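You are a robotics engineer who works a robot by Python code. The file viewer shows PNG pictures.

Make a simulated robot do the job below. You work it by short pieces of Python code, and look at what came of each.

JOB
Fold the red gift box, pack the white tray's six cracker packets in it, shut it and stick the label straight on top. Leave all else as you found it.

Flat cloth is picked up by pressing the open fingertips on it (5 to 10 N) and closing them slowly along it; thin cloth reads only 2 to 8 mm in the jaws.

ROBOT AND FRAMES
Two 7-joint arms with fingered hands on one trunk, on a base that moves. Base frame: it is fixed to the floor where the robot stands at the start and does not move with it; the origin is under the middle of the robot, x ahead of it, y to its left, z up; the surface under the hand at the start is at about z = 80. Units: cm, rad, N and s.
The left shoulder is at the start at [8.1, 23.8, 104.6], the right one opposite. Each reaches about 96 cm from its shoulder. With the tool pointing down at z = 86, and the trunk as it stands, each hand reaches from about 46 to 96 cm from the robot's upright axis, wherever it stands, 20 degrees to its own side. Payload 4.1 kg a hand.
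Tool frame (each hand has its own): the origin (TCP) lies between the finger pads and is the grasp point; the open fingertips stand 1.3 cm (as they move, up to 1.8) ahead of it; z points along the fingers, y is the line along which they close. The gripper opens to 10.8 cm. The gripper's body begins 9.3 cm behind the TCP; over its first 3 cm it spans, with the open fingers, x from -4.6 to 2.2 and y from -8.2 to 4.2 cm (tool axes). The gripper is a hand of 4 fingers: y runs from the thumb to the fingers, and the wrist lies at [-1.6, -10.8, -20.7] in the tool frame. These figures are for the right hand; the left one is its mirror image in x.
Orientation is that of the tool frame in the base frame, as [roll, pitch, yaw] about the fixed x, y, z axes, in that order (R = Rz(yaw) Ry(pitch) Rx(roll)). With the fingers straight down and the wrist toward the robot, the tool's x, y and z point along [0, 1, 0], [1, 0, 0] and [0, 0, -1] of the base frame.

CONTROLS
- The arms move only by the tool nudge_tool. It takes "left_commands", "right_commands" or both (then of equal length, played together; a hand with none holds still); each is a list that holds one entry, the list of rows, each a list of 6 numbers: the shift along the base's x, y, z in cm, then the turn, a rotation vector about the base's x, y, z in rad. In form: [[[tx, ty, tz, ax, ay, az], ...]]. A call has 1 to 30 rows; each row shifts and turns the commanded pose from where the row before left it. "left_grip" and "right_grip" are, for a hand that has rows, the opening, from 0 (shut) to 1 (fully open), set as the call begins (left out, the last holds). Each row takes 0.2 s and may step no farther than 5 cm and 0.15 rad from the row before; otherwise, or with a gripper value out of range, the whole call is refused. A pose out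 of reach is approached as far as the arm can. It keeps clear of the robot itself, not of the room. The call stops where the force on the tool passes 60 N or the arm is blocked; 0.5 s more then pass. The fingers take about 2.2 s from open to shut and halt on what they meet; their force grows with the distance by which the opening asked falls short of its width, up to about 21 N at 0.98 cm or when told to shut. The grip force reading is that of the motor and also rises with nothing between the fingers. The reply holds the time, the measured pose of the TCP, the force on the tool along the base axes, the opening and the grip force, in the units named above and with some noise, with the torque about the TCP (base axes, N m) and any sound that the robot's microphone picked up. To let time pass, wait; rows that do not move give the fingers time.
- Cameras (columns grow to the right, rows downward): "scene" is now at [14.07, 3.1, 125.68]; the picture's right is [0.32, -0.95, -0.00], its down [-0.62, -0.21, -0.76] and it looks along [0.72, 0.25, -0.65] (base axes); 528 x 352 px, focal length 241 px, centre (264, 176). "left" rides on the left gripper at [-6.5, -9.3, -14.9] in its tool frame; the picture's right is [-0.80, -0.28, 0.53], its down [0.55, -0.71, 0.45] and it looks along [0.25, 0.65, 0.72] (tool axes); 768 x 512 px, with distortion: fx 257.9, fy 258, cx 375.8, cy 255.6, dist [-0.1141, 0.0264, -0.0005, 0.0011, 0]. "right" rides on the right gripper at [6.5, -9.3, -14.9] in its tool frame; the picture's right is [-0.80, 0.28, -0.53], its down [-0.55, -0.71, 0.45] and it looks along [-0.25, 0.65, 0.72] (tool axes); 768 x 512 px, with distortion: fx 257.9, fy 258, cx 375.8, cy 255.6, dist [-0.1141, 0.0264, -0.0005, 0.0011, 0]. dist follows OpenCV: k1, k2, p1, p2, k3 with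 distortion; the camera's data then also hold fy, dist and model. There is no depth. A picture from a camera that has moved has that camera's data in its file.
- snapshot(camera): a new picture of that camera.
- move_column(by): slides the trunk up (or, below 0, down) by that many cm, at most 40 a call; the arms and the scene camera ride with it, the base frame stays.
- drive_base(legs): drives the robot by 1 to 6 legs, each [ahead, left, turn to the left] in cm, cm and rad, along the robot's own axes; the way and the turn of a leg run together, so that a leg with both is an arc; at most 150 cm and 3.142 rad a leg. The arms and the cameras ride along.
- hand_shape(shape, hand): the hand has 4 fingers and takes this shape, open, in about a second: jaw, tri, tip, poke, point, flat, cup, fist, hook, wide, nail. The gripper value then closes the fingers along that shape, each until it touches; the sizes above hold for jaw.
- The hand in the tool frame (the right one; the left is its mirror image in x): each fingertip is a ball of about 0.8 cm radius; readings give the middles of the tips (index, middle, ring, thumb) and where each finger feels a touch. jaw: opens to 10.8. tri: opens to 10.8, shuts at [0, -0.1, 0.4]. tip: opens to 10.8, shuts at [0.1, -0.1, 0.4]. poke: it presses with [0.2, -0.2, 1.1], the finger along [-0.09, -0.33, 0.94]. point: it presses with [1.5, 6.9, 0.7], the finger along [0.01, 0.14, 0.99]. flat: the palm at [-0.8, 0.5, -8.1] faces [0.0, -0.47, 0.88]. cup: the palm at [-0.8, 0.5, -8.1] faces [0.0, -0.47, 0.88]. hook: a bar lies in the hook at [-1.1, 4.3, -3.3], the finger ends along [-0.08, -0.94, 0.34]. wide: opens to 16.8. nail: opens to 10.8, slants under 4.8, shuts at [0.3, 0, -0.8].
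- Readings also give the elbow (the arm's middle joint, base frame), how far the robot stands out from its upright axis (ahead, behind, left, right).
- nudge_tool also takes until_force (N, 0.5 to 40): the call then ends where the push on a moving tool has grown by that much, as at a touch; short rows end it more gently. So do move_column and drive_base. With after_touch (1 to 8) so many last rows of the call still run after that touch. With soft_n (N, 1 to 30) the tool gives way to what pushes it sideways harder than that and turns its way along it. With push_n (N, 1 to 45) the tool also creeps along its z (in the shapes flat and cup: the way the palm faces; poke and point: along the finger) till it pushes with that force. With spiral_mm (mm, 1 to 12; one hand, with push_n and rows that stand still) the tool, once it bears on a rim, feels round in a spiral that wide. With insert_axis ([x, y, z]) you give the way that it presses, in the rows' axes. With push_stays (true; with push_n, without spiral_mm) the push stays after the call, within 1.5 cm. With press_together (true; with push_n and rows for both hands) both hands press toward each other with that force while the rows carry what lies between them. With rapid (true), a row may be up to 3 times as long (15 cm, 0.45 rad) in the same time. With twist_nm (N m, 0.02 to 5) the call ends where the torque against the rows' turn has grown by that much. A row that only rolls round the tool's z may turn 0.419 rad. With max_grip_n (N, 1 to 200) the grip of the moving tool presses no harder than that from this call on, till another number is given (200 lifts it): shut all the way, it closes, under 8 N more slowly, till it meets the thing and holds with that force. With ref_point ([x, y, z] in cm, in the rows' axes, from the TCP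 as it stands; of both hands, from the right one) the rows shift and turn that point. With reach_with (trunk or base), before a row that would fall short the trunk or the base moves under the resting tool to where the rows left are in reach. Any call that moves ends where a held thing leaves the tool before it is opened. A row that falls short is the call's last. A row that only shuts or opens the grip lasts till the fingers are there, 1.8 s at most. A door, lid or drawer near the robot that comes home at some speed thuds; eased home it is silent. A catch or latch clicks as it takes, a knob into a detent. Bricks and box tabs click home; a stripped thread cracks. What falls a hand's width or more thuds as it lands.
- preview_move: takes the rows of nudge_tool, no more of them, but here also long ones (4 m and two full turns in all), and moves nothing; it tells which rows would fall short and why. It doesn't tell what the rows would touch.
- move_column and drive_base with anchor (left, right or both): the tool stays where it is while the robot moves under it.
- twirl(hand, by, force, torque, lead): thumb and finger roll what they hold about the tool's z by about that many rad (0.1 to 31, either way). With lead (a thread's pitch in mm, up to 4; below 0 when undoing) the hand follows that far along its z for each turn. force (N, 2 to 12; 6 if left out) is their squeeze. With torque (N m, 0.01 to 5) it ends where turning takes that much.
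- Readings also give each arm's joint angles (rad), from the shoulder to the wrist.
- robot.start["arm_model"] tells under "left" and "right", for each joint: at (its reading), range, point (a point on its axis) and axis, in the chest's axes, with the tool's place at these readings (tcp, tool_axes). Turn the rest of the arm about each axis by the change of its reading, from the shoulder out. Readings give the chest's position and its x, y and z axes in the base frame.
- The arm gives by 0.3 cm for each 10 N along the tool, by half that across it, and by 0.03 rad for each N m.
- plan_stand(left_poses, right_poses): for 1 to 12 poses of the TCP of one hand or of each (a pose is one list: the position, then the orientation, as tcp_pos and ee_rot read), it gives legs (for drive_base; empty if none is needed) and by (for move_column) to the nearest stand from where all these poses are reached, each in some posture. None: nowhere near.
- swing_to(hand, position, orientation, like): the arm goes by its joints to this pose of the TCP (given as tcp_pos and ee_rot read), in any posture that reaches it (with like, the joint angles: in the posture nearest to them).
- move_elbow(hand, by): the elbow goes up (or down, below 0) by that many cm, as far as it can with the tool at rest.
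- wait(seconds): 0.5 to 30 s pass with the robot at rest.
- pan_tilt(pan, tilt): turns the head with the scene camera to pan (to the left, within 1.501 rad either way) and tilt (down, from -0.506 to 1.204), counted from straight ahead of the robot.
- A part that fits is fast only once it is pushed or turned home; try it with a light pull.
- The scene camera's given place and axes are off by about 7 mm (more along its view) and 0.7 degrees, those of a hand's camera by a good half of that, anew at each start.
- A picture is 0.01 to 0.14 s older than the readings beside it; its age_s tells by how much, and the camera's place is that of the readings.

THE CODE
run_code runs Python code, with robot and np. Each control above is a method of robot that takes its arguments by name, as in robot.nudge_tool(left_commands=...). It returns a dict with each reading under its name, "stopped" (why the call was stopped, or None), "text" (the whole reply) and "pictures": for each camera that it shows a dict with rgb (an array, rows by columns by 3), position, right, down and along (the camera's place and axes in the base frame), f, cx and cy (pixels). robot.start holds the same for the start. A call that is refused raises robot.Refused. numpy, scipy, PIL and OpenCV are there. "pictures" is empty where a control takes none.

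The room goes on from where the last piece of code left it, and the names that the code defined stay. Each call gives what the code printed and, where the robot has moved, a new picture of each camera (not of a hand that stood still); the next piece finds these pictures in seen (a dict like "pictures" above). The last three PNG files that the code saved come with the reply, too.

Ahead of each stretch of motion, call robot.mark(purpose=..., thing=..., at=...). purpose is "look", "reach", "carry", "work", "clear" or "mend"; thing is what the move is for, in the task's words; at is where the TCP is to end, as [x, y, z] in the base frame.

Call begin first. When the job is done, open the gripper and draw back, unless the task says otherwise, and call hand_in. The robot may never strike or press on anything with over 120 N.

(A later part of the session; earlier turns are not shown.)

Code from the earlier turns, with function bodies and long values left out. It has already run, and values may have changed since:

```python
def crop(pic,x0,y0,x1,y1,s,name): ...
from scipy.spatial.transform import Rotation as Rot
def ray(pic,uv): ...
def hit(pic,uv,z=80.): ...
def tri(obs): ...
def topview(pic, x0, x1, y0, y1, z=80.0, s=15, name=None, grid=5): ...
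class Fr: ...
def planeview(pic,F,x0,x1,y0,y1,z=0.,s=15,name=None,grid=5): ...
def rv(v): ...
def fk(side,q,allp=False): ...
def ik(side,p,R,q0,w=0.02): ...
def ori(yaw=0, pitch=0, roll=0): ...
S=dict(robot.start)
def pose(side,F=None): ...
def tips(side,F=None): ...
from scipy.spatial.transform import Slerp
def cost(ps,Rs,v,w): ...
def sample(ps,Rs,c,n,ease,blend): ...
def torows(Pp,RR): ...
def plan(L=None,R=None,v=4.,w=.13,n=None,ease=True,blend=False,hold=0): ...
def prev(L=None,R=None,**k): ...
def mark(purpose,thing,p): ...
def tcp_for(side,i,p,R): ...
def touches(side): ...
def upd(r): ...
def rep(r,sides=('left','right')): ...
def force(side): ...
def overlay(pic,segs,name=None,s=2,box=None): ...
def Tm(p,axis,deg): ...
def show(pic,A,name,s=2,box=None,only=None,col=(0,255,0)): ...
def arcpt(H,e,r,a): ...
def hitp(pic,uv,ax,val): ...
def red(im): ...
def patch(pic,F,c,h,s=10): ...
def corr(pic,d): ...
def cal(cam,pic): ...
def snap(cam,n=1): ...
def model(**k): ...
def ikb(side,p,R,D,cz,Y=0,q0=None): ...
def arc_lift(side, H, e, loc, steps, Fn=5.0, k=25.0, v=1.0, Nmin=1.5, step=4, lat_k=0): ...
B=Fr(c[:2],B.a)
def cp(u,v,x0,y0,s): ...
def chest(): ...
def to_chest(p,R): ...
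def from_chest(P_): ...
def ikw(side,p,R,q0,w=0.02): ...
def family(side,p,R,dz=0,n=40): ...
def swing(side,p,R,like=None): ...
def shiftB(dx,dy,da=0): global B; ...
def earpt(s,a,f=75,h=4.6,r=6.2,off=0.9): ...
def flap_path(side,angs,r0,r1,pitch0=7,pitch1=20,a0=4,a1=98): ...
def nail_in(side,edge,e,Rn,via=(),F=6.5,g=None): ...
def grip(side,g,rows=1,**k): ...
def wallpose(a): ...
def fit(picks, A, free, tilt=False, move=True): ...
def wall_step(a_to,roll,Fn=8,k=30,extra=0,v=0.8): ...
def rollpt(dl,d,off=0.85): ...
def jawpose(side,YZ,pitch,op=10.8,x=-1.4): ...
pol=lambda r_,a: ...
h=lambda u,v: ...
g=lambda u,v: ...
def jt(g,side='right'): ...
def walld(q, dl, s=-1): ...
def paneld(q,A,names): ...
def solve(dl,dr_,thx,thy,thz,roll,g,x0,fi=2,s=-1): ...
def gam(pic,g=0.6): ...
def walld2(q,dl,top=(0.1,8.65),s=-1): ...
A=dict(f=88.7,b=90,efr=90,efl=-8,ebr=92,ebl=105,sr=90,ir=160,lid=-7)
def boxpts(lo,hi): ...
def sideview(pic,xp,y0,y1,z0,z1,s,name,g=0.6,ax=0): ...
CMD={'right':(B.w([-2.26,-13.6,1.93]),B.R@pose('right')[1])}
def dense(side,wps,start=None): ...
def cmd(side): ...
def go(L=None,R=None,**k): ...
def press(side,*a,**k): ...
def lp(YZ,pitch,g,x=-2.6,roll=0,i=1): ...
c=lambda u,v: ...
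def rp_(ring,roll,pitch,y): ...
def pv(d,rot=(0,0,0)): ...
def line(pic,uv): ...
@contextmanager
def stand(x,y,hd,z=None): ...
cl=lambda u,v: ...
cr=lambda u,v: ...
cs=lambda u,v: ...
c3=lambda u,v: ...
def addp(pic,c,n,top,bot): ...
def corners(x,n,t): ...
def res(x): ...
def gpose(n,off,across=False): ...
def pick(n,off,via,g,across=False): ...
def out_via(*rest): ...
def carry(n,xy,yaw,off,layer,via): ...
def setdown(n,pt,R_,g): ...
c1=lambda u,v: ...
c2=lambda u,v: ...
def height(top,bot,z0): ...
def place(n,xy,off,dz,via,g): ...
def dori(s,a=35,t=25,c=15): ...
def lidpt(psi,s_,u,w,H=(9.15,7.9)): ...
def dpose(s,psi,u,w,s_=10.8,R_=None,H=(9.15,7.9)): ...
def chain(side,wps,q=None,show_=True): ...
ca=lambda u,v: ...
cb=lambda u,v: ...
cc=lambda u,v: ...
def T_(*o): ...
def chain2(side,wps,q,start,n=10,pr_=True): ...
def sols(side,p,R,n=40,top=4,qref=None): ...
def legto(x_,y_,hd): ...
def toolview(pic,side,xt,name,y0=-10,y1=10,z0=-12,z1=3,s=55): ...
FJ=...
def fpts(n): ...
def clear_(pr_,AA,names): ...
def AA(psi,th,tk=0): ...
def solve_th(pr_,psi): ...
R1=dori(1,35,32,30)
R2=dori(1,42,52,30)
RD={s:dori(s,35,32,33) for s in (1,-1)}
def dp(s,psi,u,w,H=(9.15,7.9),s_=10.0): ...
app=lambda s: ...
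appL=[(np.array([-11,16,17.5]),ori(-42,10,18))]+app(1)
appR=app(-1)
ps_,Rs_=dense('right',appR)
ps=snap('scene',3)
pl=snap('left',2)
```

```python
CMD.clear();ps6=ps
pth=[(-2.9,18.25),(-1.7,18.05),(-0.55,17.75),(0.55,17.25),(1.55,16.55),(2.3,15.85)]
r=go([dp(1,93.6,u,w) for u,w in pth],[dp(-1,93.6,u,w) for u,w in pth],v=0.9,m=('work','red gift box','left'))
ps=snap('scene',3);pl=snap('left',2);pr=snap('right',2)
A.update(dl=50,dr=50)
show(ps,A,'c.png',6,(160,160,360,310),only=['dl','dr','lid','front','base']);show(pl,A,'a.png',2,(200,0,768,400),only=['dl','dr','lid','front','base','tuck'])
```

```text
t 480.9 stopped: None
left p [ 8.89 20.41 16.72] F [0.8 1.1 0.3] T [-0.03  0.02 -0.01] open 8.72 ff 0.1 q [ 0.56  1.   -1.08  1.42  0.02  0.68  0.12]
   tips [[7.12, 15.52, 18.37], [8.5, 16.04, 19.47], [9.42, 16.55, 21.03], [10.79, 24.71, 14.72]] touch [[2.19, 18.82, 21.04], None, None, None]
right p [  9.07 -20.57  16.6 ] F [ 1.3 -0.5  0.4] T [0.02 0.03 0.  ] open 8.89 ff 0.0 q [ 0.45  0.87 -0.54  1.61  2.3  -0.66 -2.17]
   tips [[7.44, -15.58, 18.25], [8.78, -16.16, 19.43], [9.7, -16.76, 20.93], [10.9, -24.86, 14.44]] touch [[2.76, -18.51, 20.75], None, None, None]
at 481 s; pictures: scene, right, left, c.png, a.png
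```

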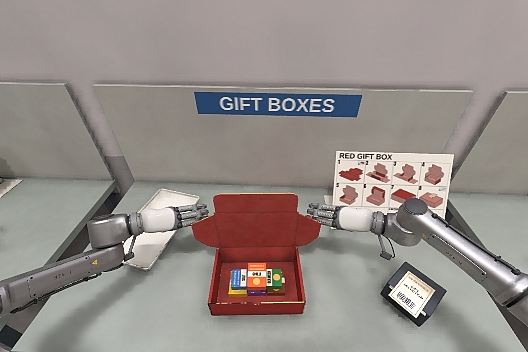

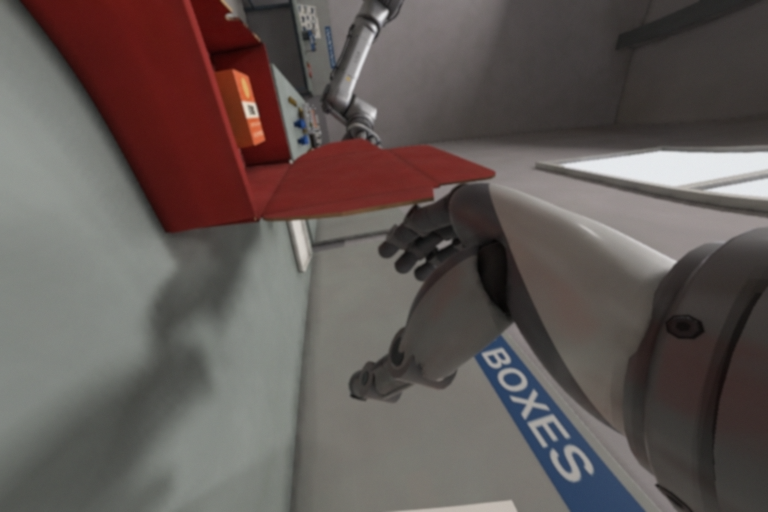

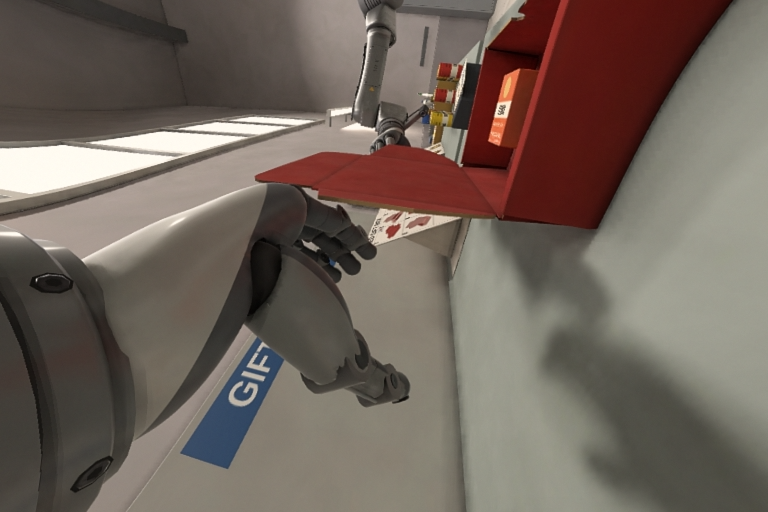

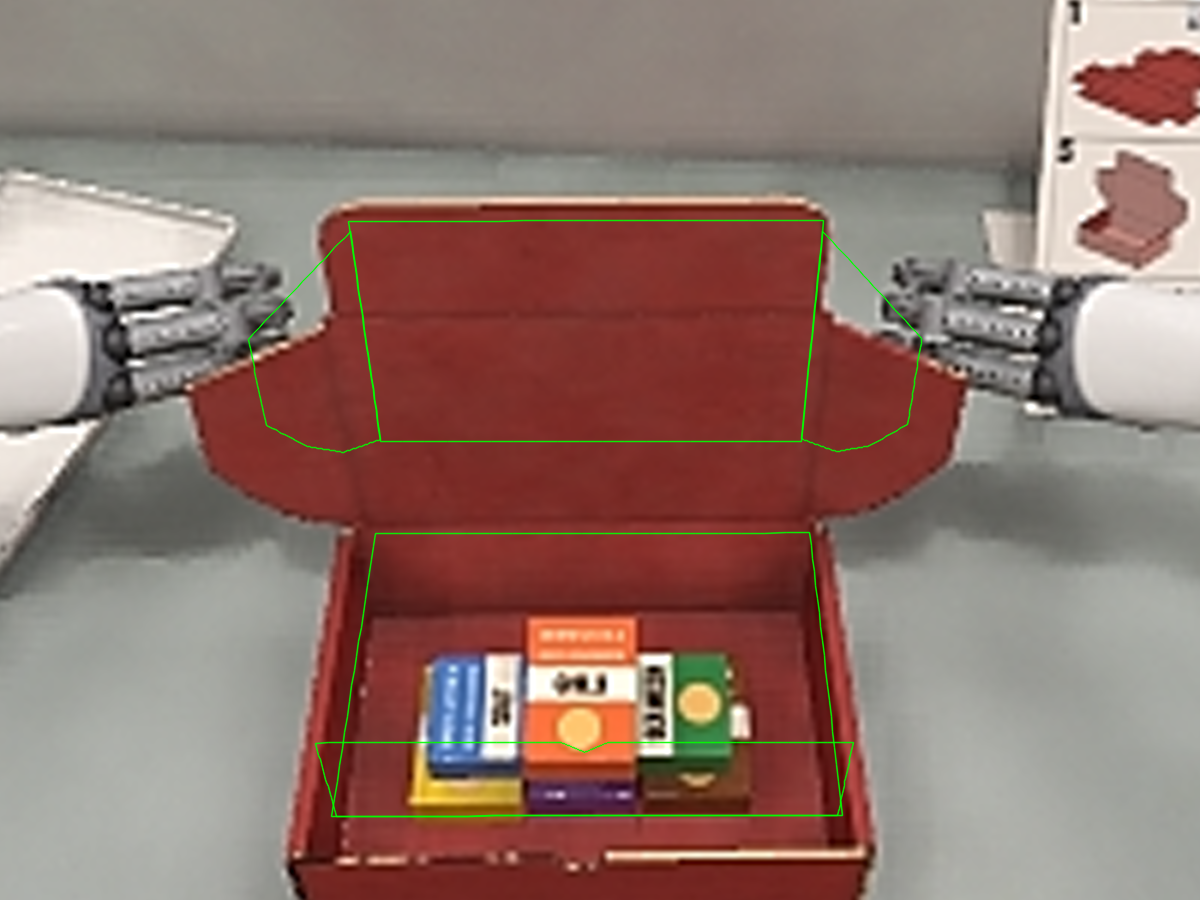

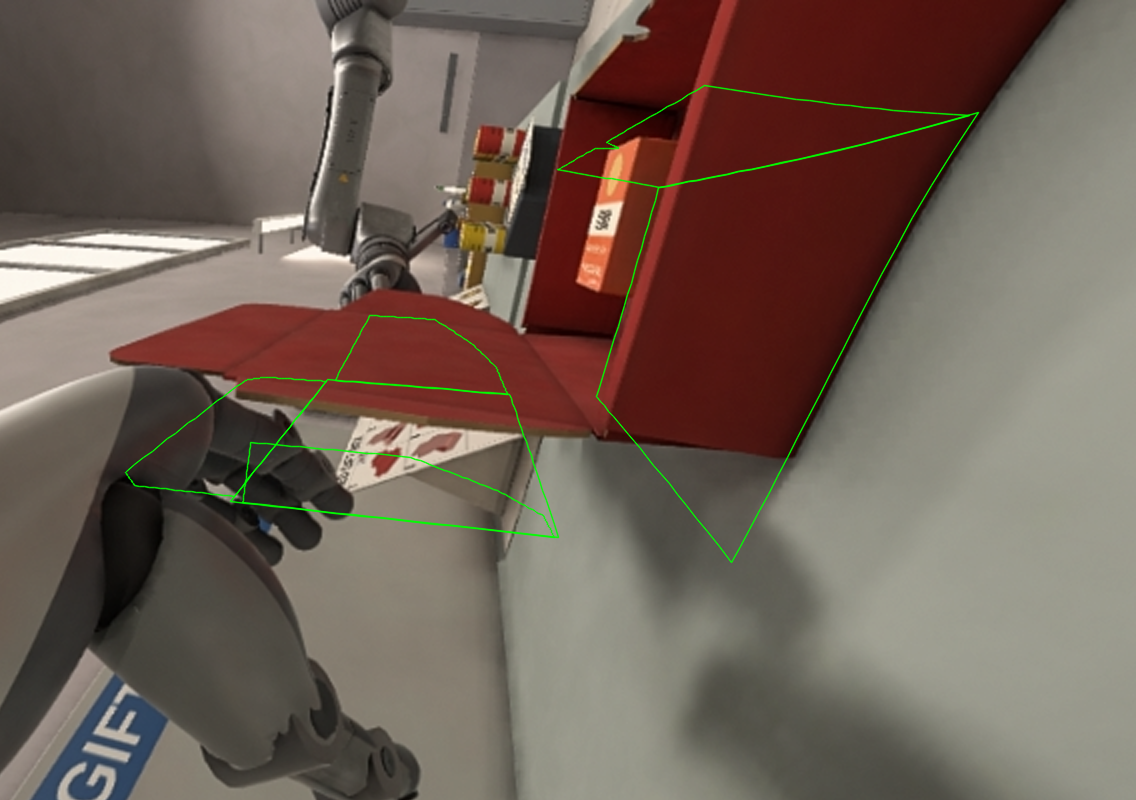

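```python
cs=lambda u,v:cp(u,v,160,160,6);cl=lambda u,v:cp(u,v,200,0,2)
picks=[(ps,cs(190,387),'dl',4),(ps,cs(967,380),'dr',4),(ps,cs(297,860),'front',5),(ps,cs(868,856),'front',1),(ps,cs(328,318),'lid',2),(ps,cs(826,313),'lid',1),(ps,(211.7,315),'base',3),(ps,(302.8,314),'base',0),
(pl,cl(795,456),'base',2),(pl,cl(603,437),'sl',2),(pl,cl(238,393),'dl',4),(pl,cl(572,96),'front',1),(pl,cl(375,292),'dr',4),
(pr,(166,233),'base',1),(pr,(256,220),'sr',2),(pr,(433,198),'dr',4)]
A.update(dl=12,dr=12)
x=fit(picks,A,['f','b','lid','dl','dr'])
```

```text
shift [-5.12  0.04] turn 1.06 z -0.00 tilt [-0.  0.] {'f': np.float64(88.4), 'b': np.float64(82.1), 'lid': np.float64(9.1), 'dl': np.float64(13.8), 'dr': np.float64(16.0)}
[[-0.6, 0.1], [0.5, -0.1], [0.1, 0.1], [0.2, -1.3], [-0.7, -0.3], [1.1, -0.8], [0.6, -0.6], [-0.5, -1.6], [-2.2, 0.5], [-0.4, -5.1], [-1.1, -0.1], [0.3, -0.3], [1.9, -1.8], [0.5, 0.2], [0.0, -3.0], [-0.8, 0.4]]
at 481 s; pictures: none, as the robot has not moved
```

```python
shiftB(x[0],x[1],np.degrees(x[2]));A.update(f=88.5,b=84,lid=7.2,dl=14,dr=16);CMD.clear()
def mir(pr_): return (pr_[0]*[1,-1,1],np.diag([1,-1,1.])@pr_[1]@np.diag([-1,1,1.]))
print('model now',solve_th(pose('left'),88.8),solve_th(mir(pose('right')),88.8));print(np.round(pose('left')[0],2),np.round(pose('right')[0],2),touches('left'),touches('right'))
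print(np.round(tips('left')[0],2),np.round(tips('right')[0],2))
from scipy.optimize import brentq
def fitw(a,psi,th,u,s_,t=32,c=33):
    R_=dori(1,a,t,c)
    f=lambda w:min(v[0] for v in clear_(dpose(1,psi,u,w,s_,R_),AA(psi,th),['dl']).values())
    w=21.5
    while f(w)>0: w-=max(0.03,f(w)*0.8)
    pr_=dpose(1,psi,u,w,s_,R_);print(a,psi,th,u,round(w,2),{k:(float(v[0]),float(v[1])) for k,v in clear_(pr_,AA(psi,th),['dl']).items()})
    return pr_
seq1=[fitw(27,89.5,16,-2.7,10.1),fitw(19,90.5,17,-1.9,10.0),fitw(11,91.5,18,-1.0,9.9),fitw(3,92,21,0.2,9.8)]
seq2=[fitw(3,92,th,6.9*np.sin(np.radians(th))-2.4,9.8) for th in (32,45,58,70,80)]
seq3=[fitw(a,92,th,u,10.0) for a,th,u in ((14,86,4.2),(25,91,4.05),(35,95,4.0))]
```

```text
model now (np.float64(7.0), {'index': (np.float64(-0.1), np.float64(-5.3)), 'middle': (np.float64(1.36), np.float64(-5.6)), 'ring': (np.float64(3.41), np.float64(-4.1))}) (np.float64(9.0), {'index': (np.float64(-0.05), np.float64(-5.3)), 'middle': (np.float64(1.29), np.float64(-4.8)), 'ring': (np.float64(3.32), np.float64(-4.1))})
[14.39 20.11 16.72] [ 13.81 -20.86  16.6 ] [[7.66, 18.65, 21.04], None, None, None] [[7.54, -18.69, 20.75], None, None, None]
[12.53 15.25 18.37] [ 12.27 -15.85  18.25]
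27 89.5 16 -2.7 16.62 {'index': (-0.02, -5.3), 'middle': (1.19, -4.8), 'ring': (3.21, -4.1)}
19 90.5 17 -1.9 18.25 {'index': (-0.0, -3.8), 'middle': (0.94, -4.0), 'ring': (2.92, -4.1)}
11 91.5 18 -1.0 18.99 {'index': (-0.02, -2.8), 'middle': (0.49, -4.0), 'ring': (2.51, -3.6)}
3 92 21 0.2 19.41 {'index': (-0.01, -1.9), 'middle': (0.4, -3.5), 'ring': (2.23, -3.2)}
3 92 32 1.2564429232091139 18.81 {'index': (-0.0, -2.4), 'middle': (0.4, -3.5), 'ring': (2.27, -3.2)}
3 92 45 2.479036790187178 17.85 {'index': (-0.0, -2.4), 'middle': (0.4, -3.5), 'ring': (2.28, -3.2)}
3 92 58 3.4515318634793393 16.61 {'index': (-0.02, -2.4), 'middle': (0.38, -3.5), 'ring': (2.26, -3.2)}
3 92 70 4.083879083422767 15.31 {'index': (-0.02, -2.4), 'middle': (0.38, -3.5), 'ring': (2.16, -2.3)}
3 92 80 4.3951734957842366 14.15 {'index': (-0.02, -2.4), 'middle': (0.39, -3.5), 'ring': (1.92, -1.8)}
14 92 86 4.2 13.29 {'index': (-0.02, -1.0), 'middle': (0.38, -1.0), 'ring': (1.47, -1.4)}
25 92 91 4.05 12.79 {'index': (-0.01, 0.5), 'middle': (0.27, -1.0), 'ring': (1.05, 0.0)}
35 92 95 4.0 12.53 {'index': (-0.02, 0.5), 'middle': (0.13, 0.4), 'ring': (0.55, 0.0)}
at 481 s; pictures: none, as the robot has not moved
```

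```python
print(S['left_touch'],S['right_touch'])
s1=[dpose(1,89.5,-2.9,17.1,10.1,dori(1,27,32,33)),dpose(1,90.5,-2.1,18.5,10.0,dori(1,19,32,33)),dpose(1,91.5,-1.2,19.1,9.9,dori(1,11,32,33)),seq1[3]]
wl=s1+seq2[:1];wr=[mir(w_) for w_ in wl]
prev(wl+seq2[1:]+seq3,wr+[mir(w_) for w_ in seq2[1:]+seq3])
r=go(wl,wr,v=1.0,w=0.085,blend=True,m=('work','red gift box','left'))
ps=snap('scene',3);pl=snap('left',2);pr=snap('right',2)
A.update(dl=32,dr=32,lid=4)
show(ps,A,'c.png',6,(160,170,360,325),only=['dl','dr','lid','front','base']);show(pl,A,'a.png',2,(200,0,768,400),only=['dl','dr','lid','front','base','tuck'])
```

```text
[[-1.72, 5.01, -6.17], None, None, None] [[1.74, 5.21, -5.58], None, None, None]
12 rows: every row is in reach
left fingertips at the last pose, as now bent (base frame): [[74.2, 33.0, 98.2], [75.4, 33.8, 99.3], [76.3, 34.5, 100.7], [75.9, 42.8, 94.4]]
right fingertips at the last pose, as now bent (base frame): [[78.8, 8.9, 98.1], [80.2, 8.6, 99.3], [81.2, 8.3, 100.8], [84.0, 0.5, 94.4]]
t 483.6 stopped: None
left p [ 7.28 23.74 16.38] F [ 0.3  5.1 -0.3] T [-0.17  0.02 -0.11] open 8.78 ff 0.0 q [-0.02  0.79 -0.52  1.94 -0.07 -0.07 -0.06]
   tips [[8.56, 19.12, 17.88], [9.29, 19.84, 19.14], [9.82, 20.77, 20.68], [6.6, 28.38, 14.35]] touch [[5.06, 18.3, 19.83], None, None, None]
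right p [  7.08 -23.85  16.27] F [-0.2 -4.6 -0.6] T [0.15 0.03 0.04] open 8.79 ff 0.0 q [ 0.44  1.16 -0.97  2.11  2.39  0.41 -2.13]
   tips [[8.25, -19.2, 17.76], [9.17, -19.95, 19.1], [9.64, -20.86, 20.66], [6.36, -28.45, 14.12]] touch [[5.21, -18.26, 19.54], None, None, None]
at 484 s; pictures: scene, right, left, c.png, a.png
```

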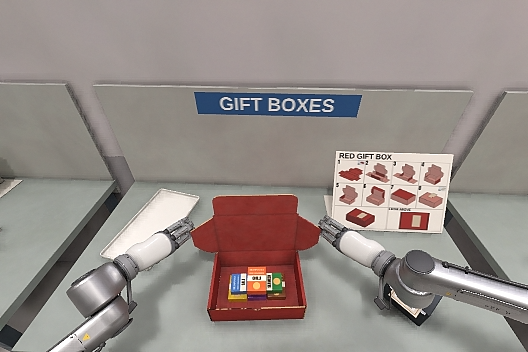

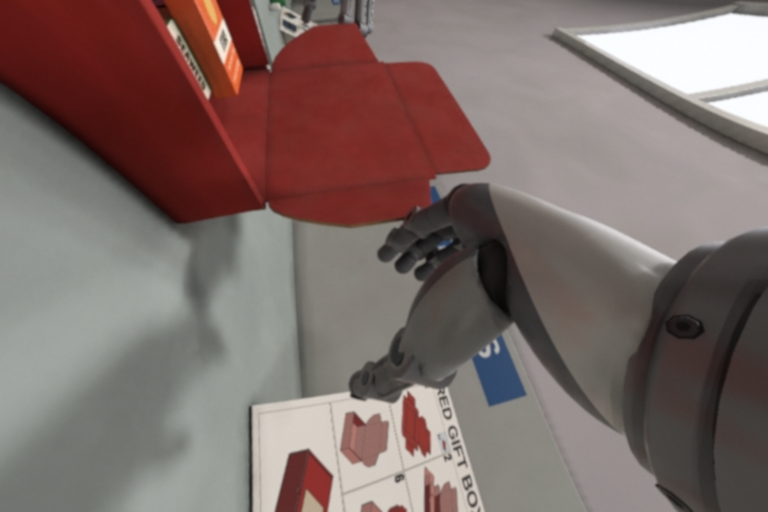

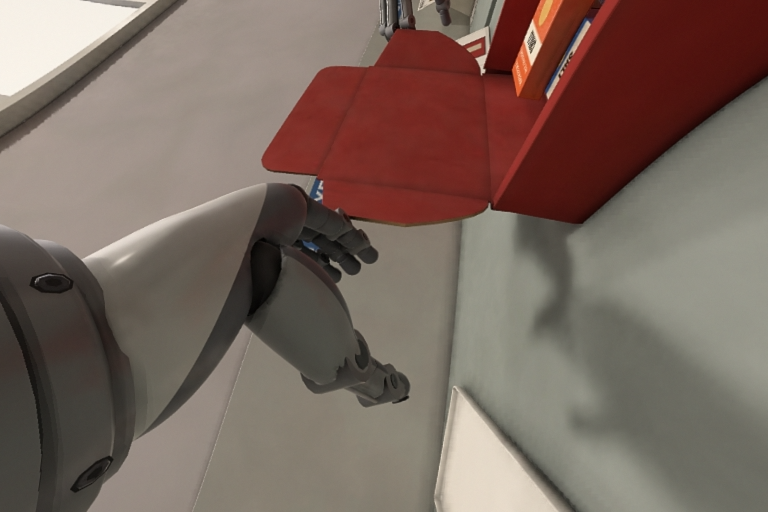

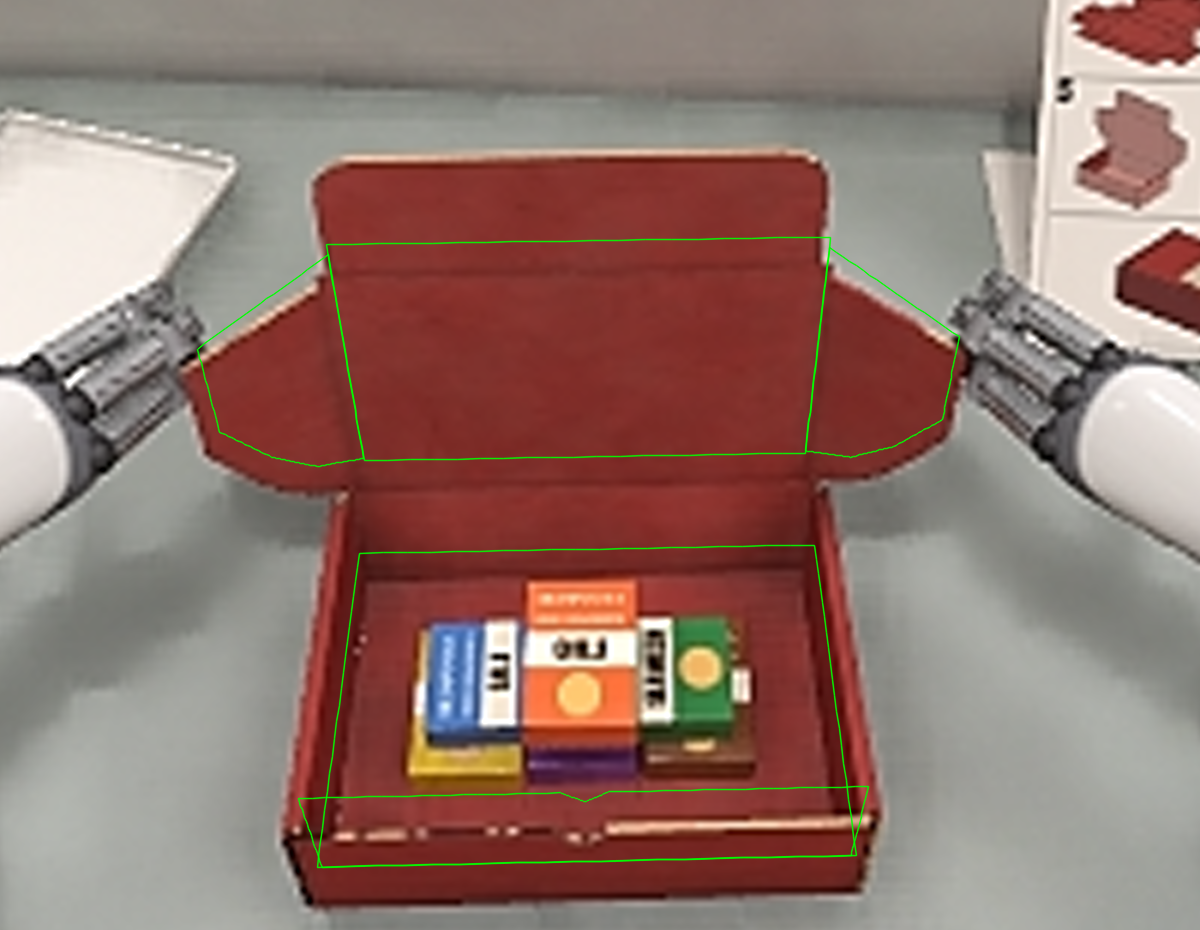

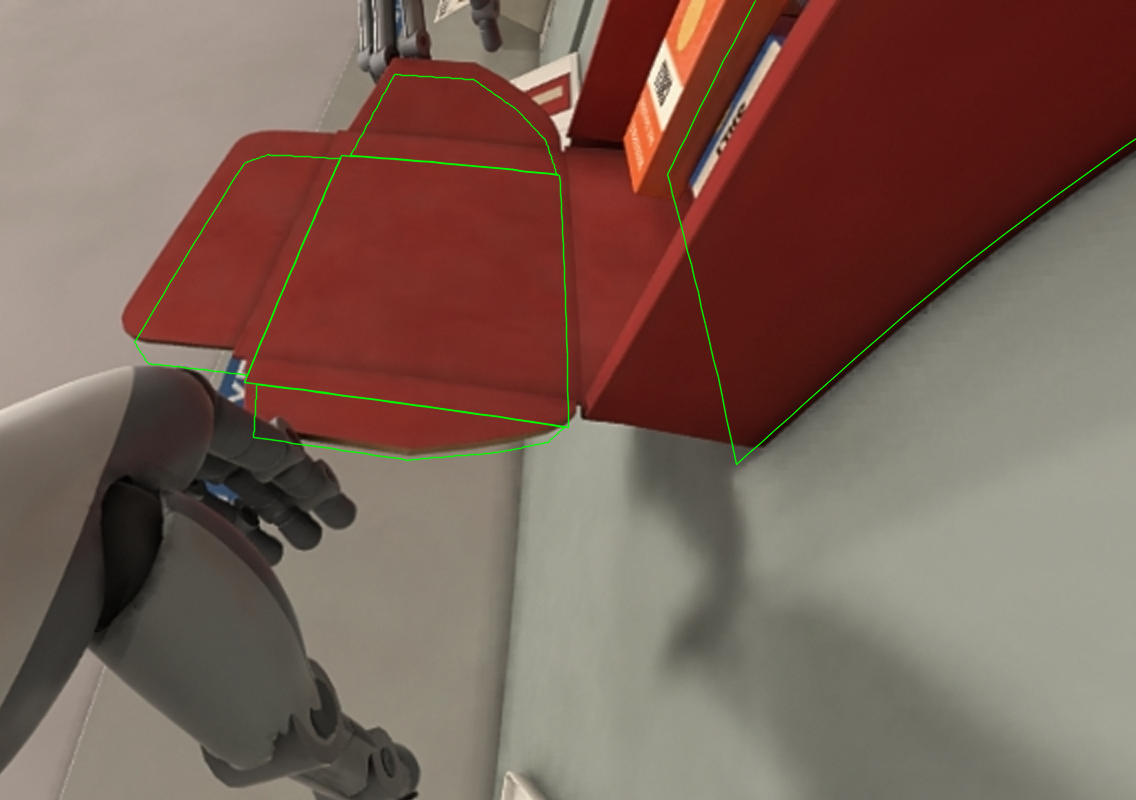

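```python
import inspect
ps=snap('scene',4);pl=snap('left',4);pr=snap('right',4)
A.update(dl=25,dr=25,lid=4,tk=0)
show(ps,A,'a.png',3);show(pl,A,'b.png',2);show(pr,A,'c.png',2)
```

```text
at 484 s; pictures: a.png, b.png, c.png
```

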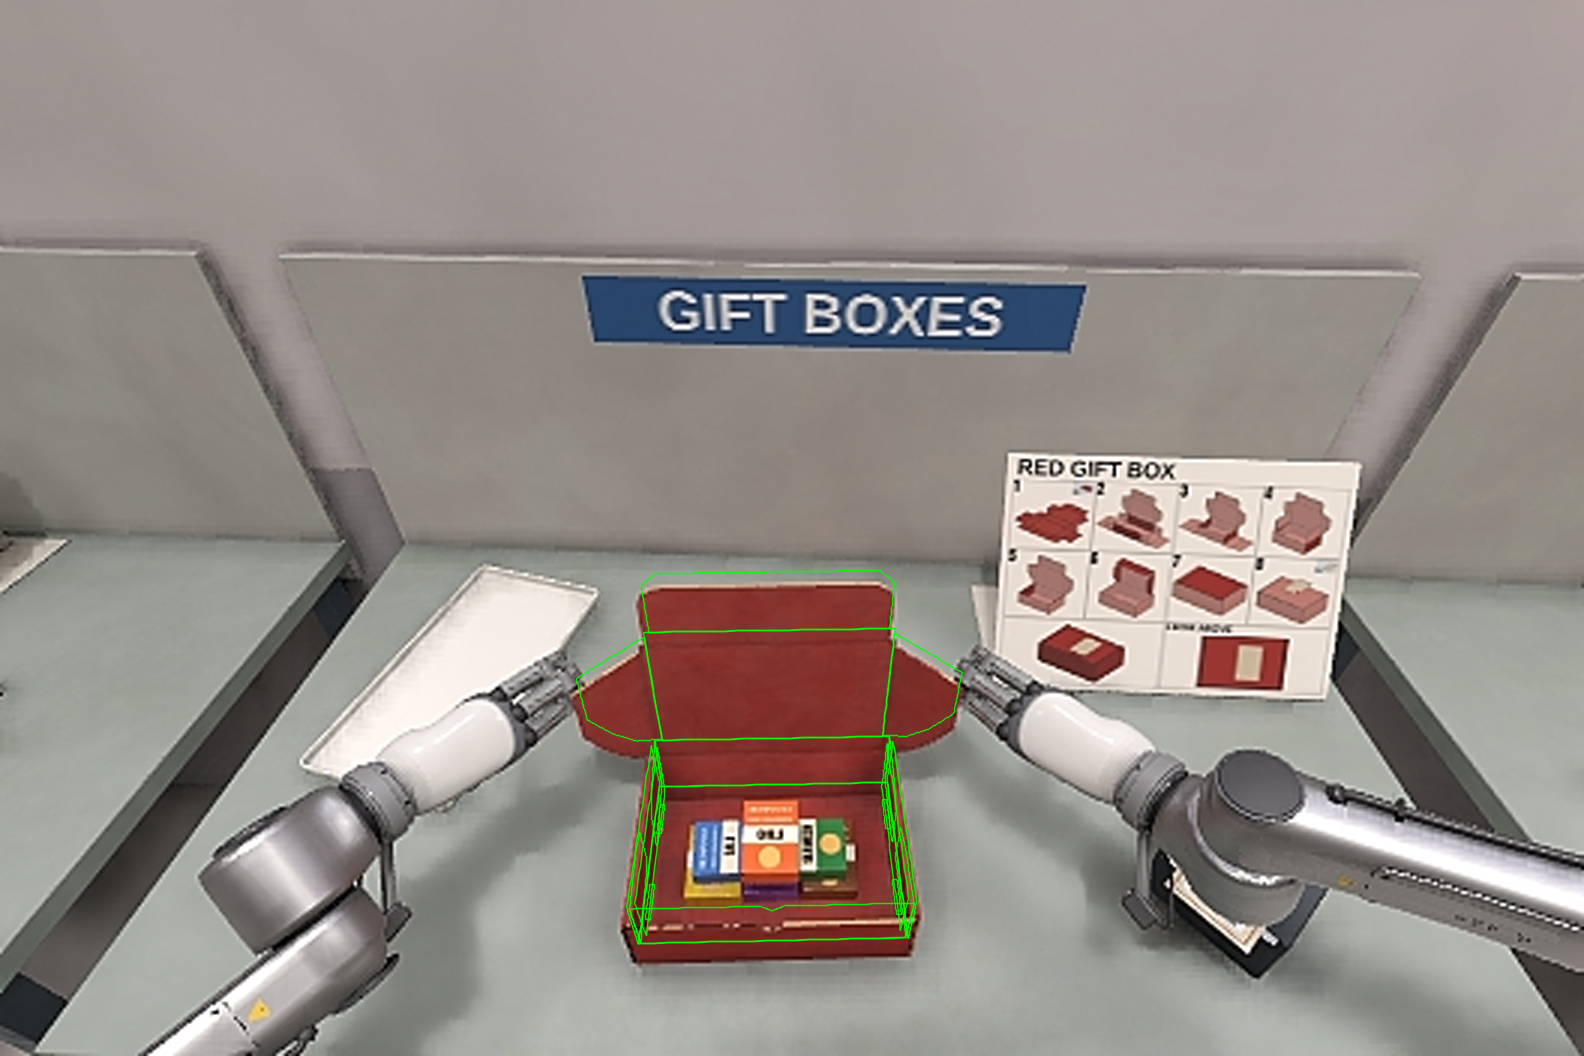

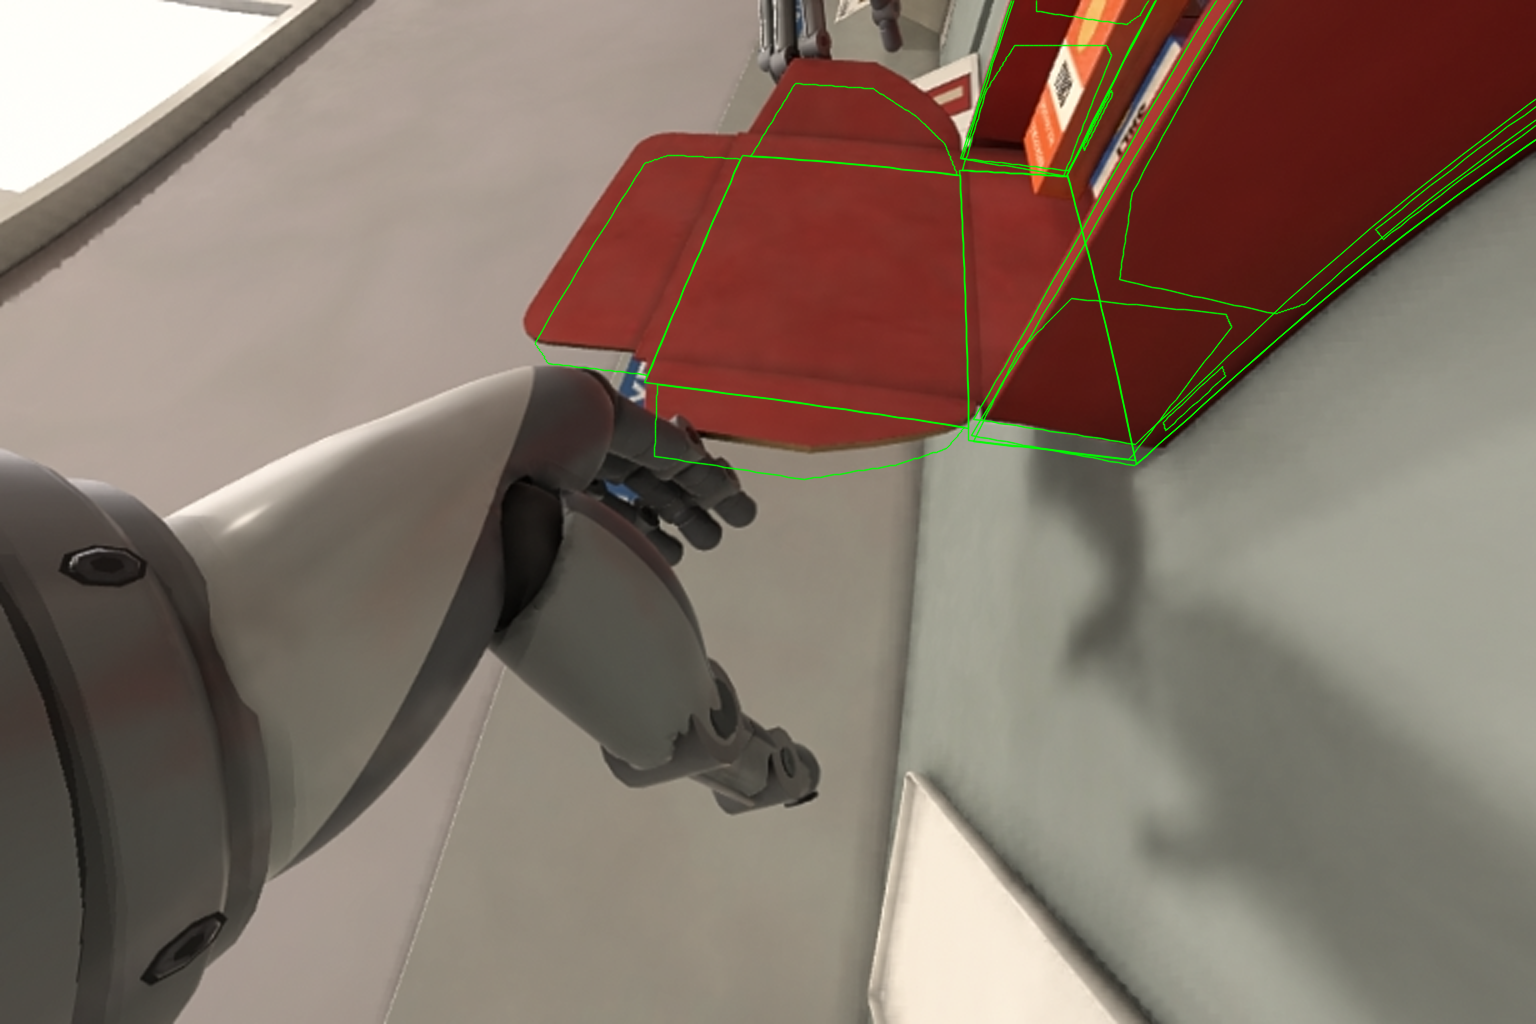

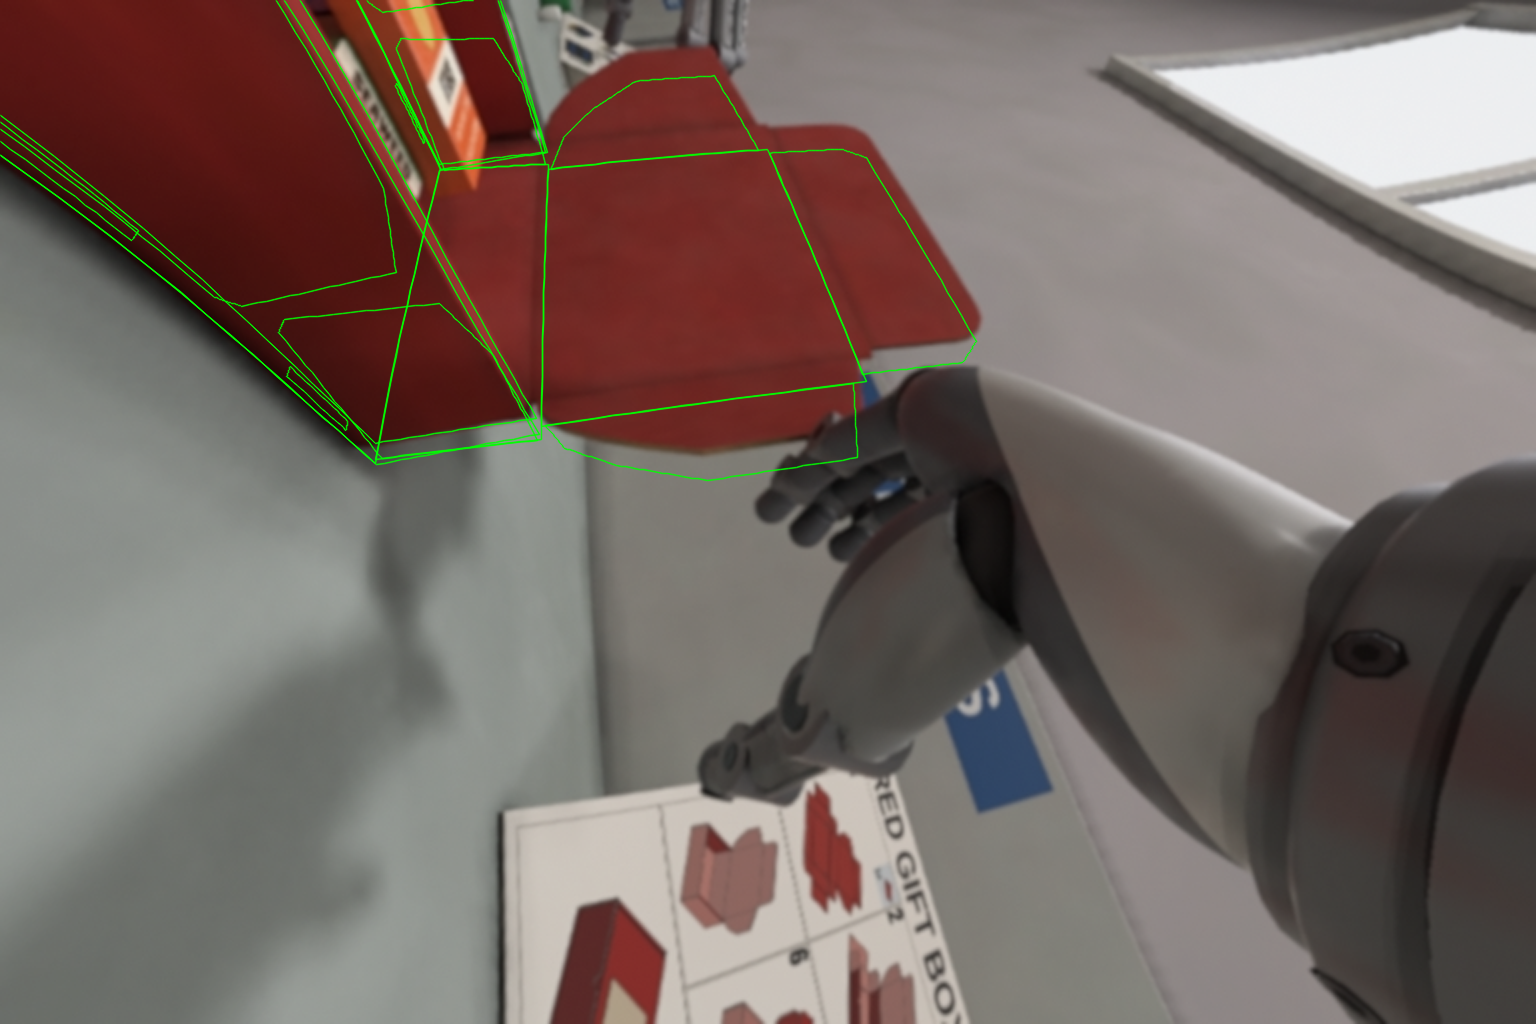

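```python
crop(gam(ps) if callable(gam) else ps,180,180,335,330,7,'a.png')
M=model(**A)
for k in ('base','front','lid','dl','dr','tuck' if 'tuck' in M else 'lid','sl'):
    print(k,np.round(M[k],2).tolist())
print(M.keys())
```

```text
base [[-8.37, -13.05, 0.15], [8.37, -13.05, 0.15], [8.37, 13.05, 0.15], [-8.37, 13.05, 0.15]]
front [[-8.37, -12.8, 0.15], [-8.58, -12.8, 8.03], [-8.58, -1.08, 8.03], [-8.55, 0.0, 7.04], [-8.58, 1.08, 8.03], [-8.58, 12.8, 8.03], [-8.37, 12.8, 0.15]]
lid [[9.19, -12.02, 7.89], [9.76, -12.02, 24.33], [9.76, 12.02, 24.33], [9.19, 12.02, 7.89]]
dl [[9.19, 12.02, 8.08], [8.15, 14.34, 9.3], [7.32, 16.3, 11.7], [6.53, 18.27, 15.27], [6.74, 18.27, 21.38], [9.74, 12.02, 23.64]]
dr [[9.19, -12.02, 8.08], [8.15, -14.34, 9.3], [7.32, -16.3, 11.7], [6.53, -18.27, 15.27], [6.74, -18.27, 21.38], [9.74, -12.02, 23.64]]
tuck [[9.76, -11.48, 24.33], [9.96, -11.48, 30.13], [10.01, -10.05, 31.61], [10.01, 10.05, 31.61], [9.96, 11.48, 30.13], [9.76, 11.48, 24.33]]
sl [[-8.47, 13.05, 0.15], [-8.47, 13.05, 8.03], [8.47, 13.05, 8.03], [8.47, 13.05, 0.15]]
dict_keys(['base', 'front', 'back', 'lid', 'tuck', 'efl', 'ebl', 'sl', 'il', 'dl', 'slotl-4', 'slotl4', 'efr', 'ebr', 'sr', 'ir', 'dr', 'slotr-4', 'slotr4'])
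at 484 s; pictures: a.png
```

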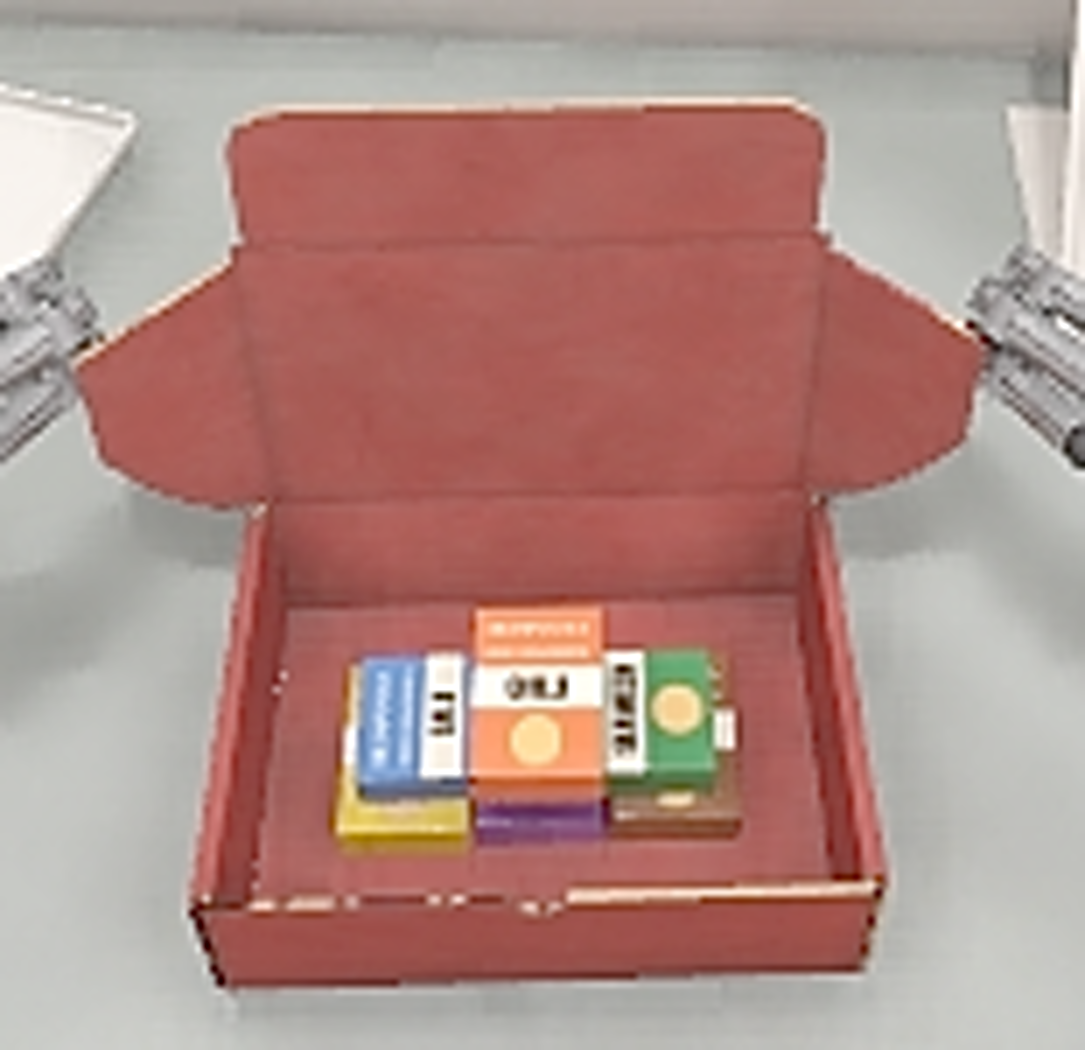

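```python
c=lambda u,v:cp(u,v,180,180,7)
h=lambda u,v:((u+.5)/2-.5,(v+.5)/2-.5)
picks=[(ps,c(222,986),'base',3),(ps,c(866,968),'base',0),(ps,c(200,905),'front',5),(ps,c(882,884),'front',1),
(ps,c(232,246),'lid',2),(ps,c(830,236),'lid',1),(ps,c(78,362),'dl',4),(ps,c(988,342),'dr',4),
(pl,h(634,358),'lid',2),(pl,h(752,133),'lid',1),(pl,h(793,60),'dr',4),(pl,h(877,63),'dr',3),(pl,h(810,449),'dl',3),(pl,h(1150,445),'base',2),
(pr,h(873,357),'lid',1),(pr,h(768,124),'lid',2),(pr,h(712,45),'dl',4),(pr,h(630,52),'dl',3),(pr,h(703,453),'dr',3),(pr,h(362,445),'base',1)]
x=fit(picks,A,['lid','dl','dr'])
```

```text
shift [-1.46  0.01] turn 0.38 z 0.00 tilt [-0. -0.] {'lid': np.float64(4.9), 'dl': np.float64(27.2), 'dr': np.float64(26.9)}
[[0.4, -0.6], [-0.3, -0.7], [0.3, -0.3], [-0.3, -0.0], [-0.0, 0.3], [0.3, 0.0], [-0.5, 0.3], [0.2, 0.2], [1.7, 0.1], [-5.4, 0.2], [1.7, -0.8], [0.1, 0.9], [0.4, -0.0], [3.8, 0.6], [-0.7, 0.3], [-0.1, -0.1], [0.2, 0.3], [0.3, -0.0], [-0.6, 0.1], [-3.0, 0.1]]
at 484 s; pictures: none, as the robot has not moved
```

```python
shiftB(x[0],x[1],np.degrees(x[2]));A.update(lid=4.9,dl=27.2,dr=26.9)
print(FJ)
p_,R_=pose('left')
for n in FJ:
    P=np.array([p_+R_@q for q in fpts(n)]);print(n,np.round(P[::max(1,len(P)//10)],2).tolist())
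print(touches('left'),touches('right'),force('left'),force('right'))
print(np.round(model(**A)['dl'],2))
for q in seq2+seq3: print(np.round(q[0],2))
print(np.round(cmd('left')[0],2),np.round(cmd('right')[0],2))
```

```text
{'index': [(-0.9, 4.94, 0.47), (-0.9, 5.35, -1.0), (-0.9, 5.1, -3.75), (-0.9, 2.7, -8.4)], 'middle': [(0.95, 5.1, 0.41), (1.0, 5.9, -1.05), (1.1, 6.1, -4.0), (1.3, 3.2, -8.8)], 'ring': [(2.75, 5.15, 0), (2.9, 5.7, -1.4), (3.1, 5.6, -4.1), (3.5, 2.6, -8.4)]}
index [[10.04, 18.97, 17.79], [9.85, 18.92, 17.95], [9.66, 18.88, 18.11], [9.47, 18.83, 18.28], [9.28, 18.79, 18.44], [9.09, 18.75, 18.6], [8.9, 18.7, 18.77], [8.5, 18.76, 18.99], [8.1, 18.82, 19.22], [7.71, 18.88, 19.44], [7.31, 18.95, 19.67], [6.92, 19.01, 19.9], [6.52, 19.07, 20.12], [5.77, 19.45, 20.35], [5.02, 19.84, 20.58], [4.27, 20.22, 20.81], [3.53, 20.61, 21.04], [2.78, 20.99, 21.27]]
middle [[10.92, 19.8, 19.2], [10.75, 19.7, 19.4], [10.58, 19.6, 19.6], [10.41, 19.51, 19.79], [10.24, 19.41, 19.99], [10.07, 19.32, 20.19], [9.9, 19.22, 20.39], [9.5, 19.23, 20.68], [9.11, 19.24, 20.97], [8.71, 19.24, 21.26], [8.31, 19.25, 21.55], [7.91, 19.26, 21.84], [7.51, 19.27, 22.13], [6.74, 19.74, 22.36], [5.97, 20.22, 22.59], [5.19, 20.69, 22.81], [4.42, 21.16, 23.04], [3.65, 21.64, 23.27]]
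ring [[11.45, 20.71, 20.71], [11.29, 20.66, 20.9], [11.13, 20.61, 21.08], [10.97, 20.55, 21.27], [10.8, 20.5, 21.45], [10.64, 20.45, 21.64], [10.48, 20.4, 21.82], [10.11, 20.45, 22.08], [9.74, 20.51, 22.34], [9.38, 20.57, 22.59], [9.01, 20.62, 22.85], [8.64, 20.68, 23.11], [8.27, 20.74, 23.36], [7.58, 21.24, 23.56], [6.89, 21.74, 23.76], [6.2, 22.24, 23.96], [5.51, 22.74, 24.16], [4.82, 23.24, 24.36]]
[[6.64, 18.25, 19.83], None, None, None] [[6.55, -18.32, 19.54], None, None, None] [ 0.33734821  5.13674957 -0.3       ] [-0.2169814  -4.54894703 -0.6       ]
[[ 9.19 12.02  8.08]
 [ 8.04 14.29  9.29]
 [ 7.1  16.22 11.67]
 [ 6.17 18.15 15.23]
 [ 6.29 18.15 21.34]
 [ 9.49 12.02 23.64]]
[ 7.09 23.6  16.26]
[ 5.87 22.63 16.3 ]
[ 4.9  21.39 16.34]
[ 4.27 20.09 16.36]
[ 3.95 18.93 16.37]
[ 5.09 18.2  16.56]
[ 6.18 17.65 16.56]
[ 7.07 17.19 16.56]
[ 8.71 23.53 16.26] [  8.39 -23.66  16.26]
at 484 s; pictures: none, as the robot has not moved
```

```python
seq2b=[fitw(-1,91,36,0.25,9.9),fitw(-2,91,47,1.3,9.9),fitw(-2,91,58,2.25,9.9),fitw(0,91,70,3.1,9.9),fitw(3,91,80,3.7,9.9)]
prev(L=seq2b,R=[mir(q) for q in seq2b],v=1.2)
print([np.round(q[0],2) for q in seq2b])
```

```text
-1 91 36 0.25 18.59 {'index': (-0.0, -3.8), 'middle': (0.87, -4.0), 'ring': (2.84, -4.1)}
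-2 91 47 1.3 17.8 {'index': (0.0, -3.8), 'middle': (0.84, -4.0), 'ring': (2.84, -4.1)}
-2 91 58 2.25 16.74 {'index': (-0.02, -3.8), 'middle': (0.71, -4.0), 'ring': (2.73, -3.6)}
0 91 70 3.1 15.33 {'index': (-0.02, -3.3), 'middle': (0.54, -4.0), 'ring': (2.42, -3.2)}
3 91 80 3.7 14.05 {'index': (-0.01, -2.8), 'middle': (0.4, -3.5), 'ring': (1.95, -2.3)}
7 rows: every row is in reach
left fingertips at the last pose, as now bent (base frame): [[72.6, 34.6, 97.7], [73.3, 35.6, 99.0], [73.6, 36.7, 100.5], [68.9, 43.4, 94.2]]
right fingertips at the last pose, as now bent (base frame): [[78.0, 7.0, 97.8], [79.1, 6.2, 99.2], [79.8, 5.5, 100.7], [78.1, -2.7, 94.3]]
[array([ 7.6 , 23.28, 16.33]), array([ 6.47, 22.46, 16.35]), array([ 5.52, 21.41, 16.36]), array([ 4.83, 20.05, 16.38]), array([ 4.48, 18.84, 16.39])]
at 484 s; pictures: scene
```

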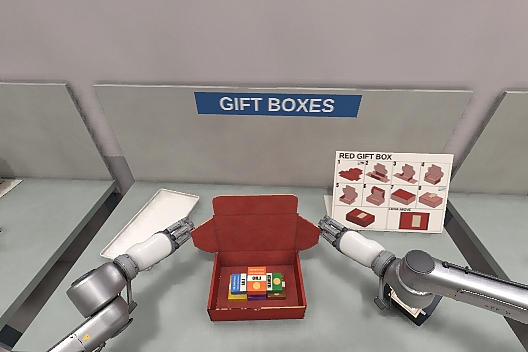

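```python
sq=[(q[0]+[0,-0.12,0],q[1]) for q in seq2b]
r=go(L=sq,R=[mir(q) for q in sq],v=0.8,m=('work','dust flaps of the gift box','left'))
ps=snap('scene',3);pl=snap('left',3);pr=snap('right',3)
A.update(dl=80,dr=80)
show(ps,A,'a.png',5,(150,160,370,340));show(pl,A,'b.png',2);show(pr,A,'c.png',2)
```

```text
t 486.7 stopped: None
left p [ 4.64 18.78 16.22] F [-0.1  1.  -0.2] T [-0.06  0.   -0.03] open 8.77 ff 0.0 q [-0.1   0.68 -0.55  2.06 -0.18 -0.19 -0.1 ]
   tips [[5.8, 13.96, 17.7], [6.65, 14.88, 18.98], [7.19, 15.81, 20.52], [3.95, 23.42, 14.2]] touch [[2.69, 13.08, 19.53], None, None, None]
right p [  4.38 -18.91  16.29] F [ 0.2 -2.2  0.2] T [ 0.05 -0.    0.02] open 8.96 ff 0.2 q [ 0.45  1.12 -1.04  2.23  2.47  0.55 -2.28]
   tips [[5.71, -14.1, 17.74], [6.46, -15.02, 19.13], [6.93, -16.06, 20.65], [3.67, -23.52, 14.13]] touch [[2.4, -13.32, 19.59], None, None, None]
at 487 s; pictures: scene, right, left, a.png, b.png, c.png
```

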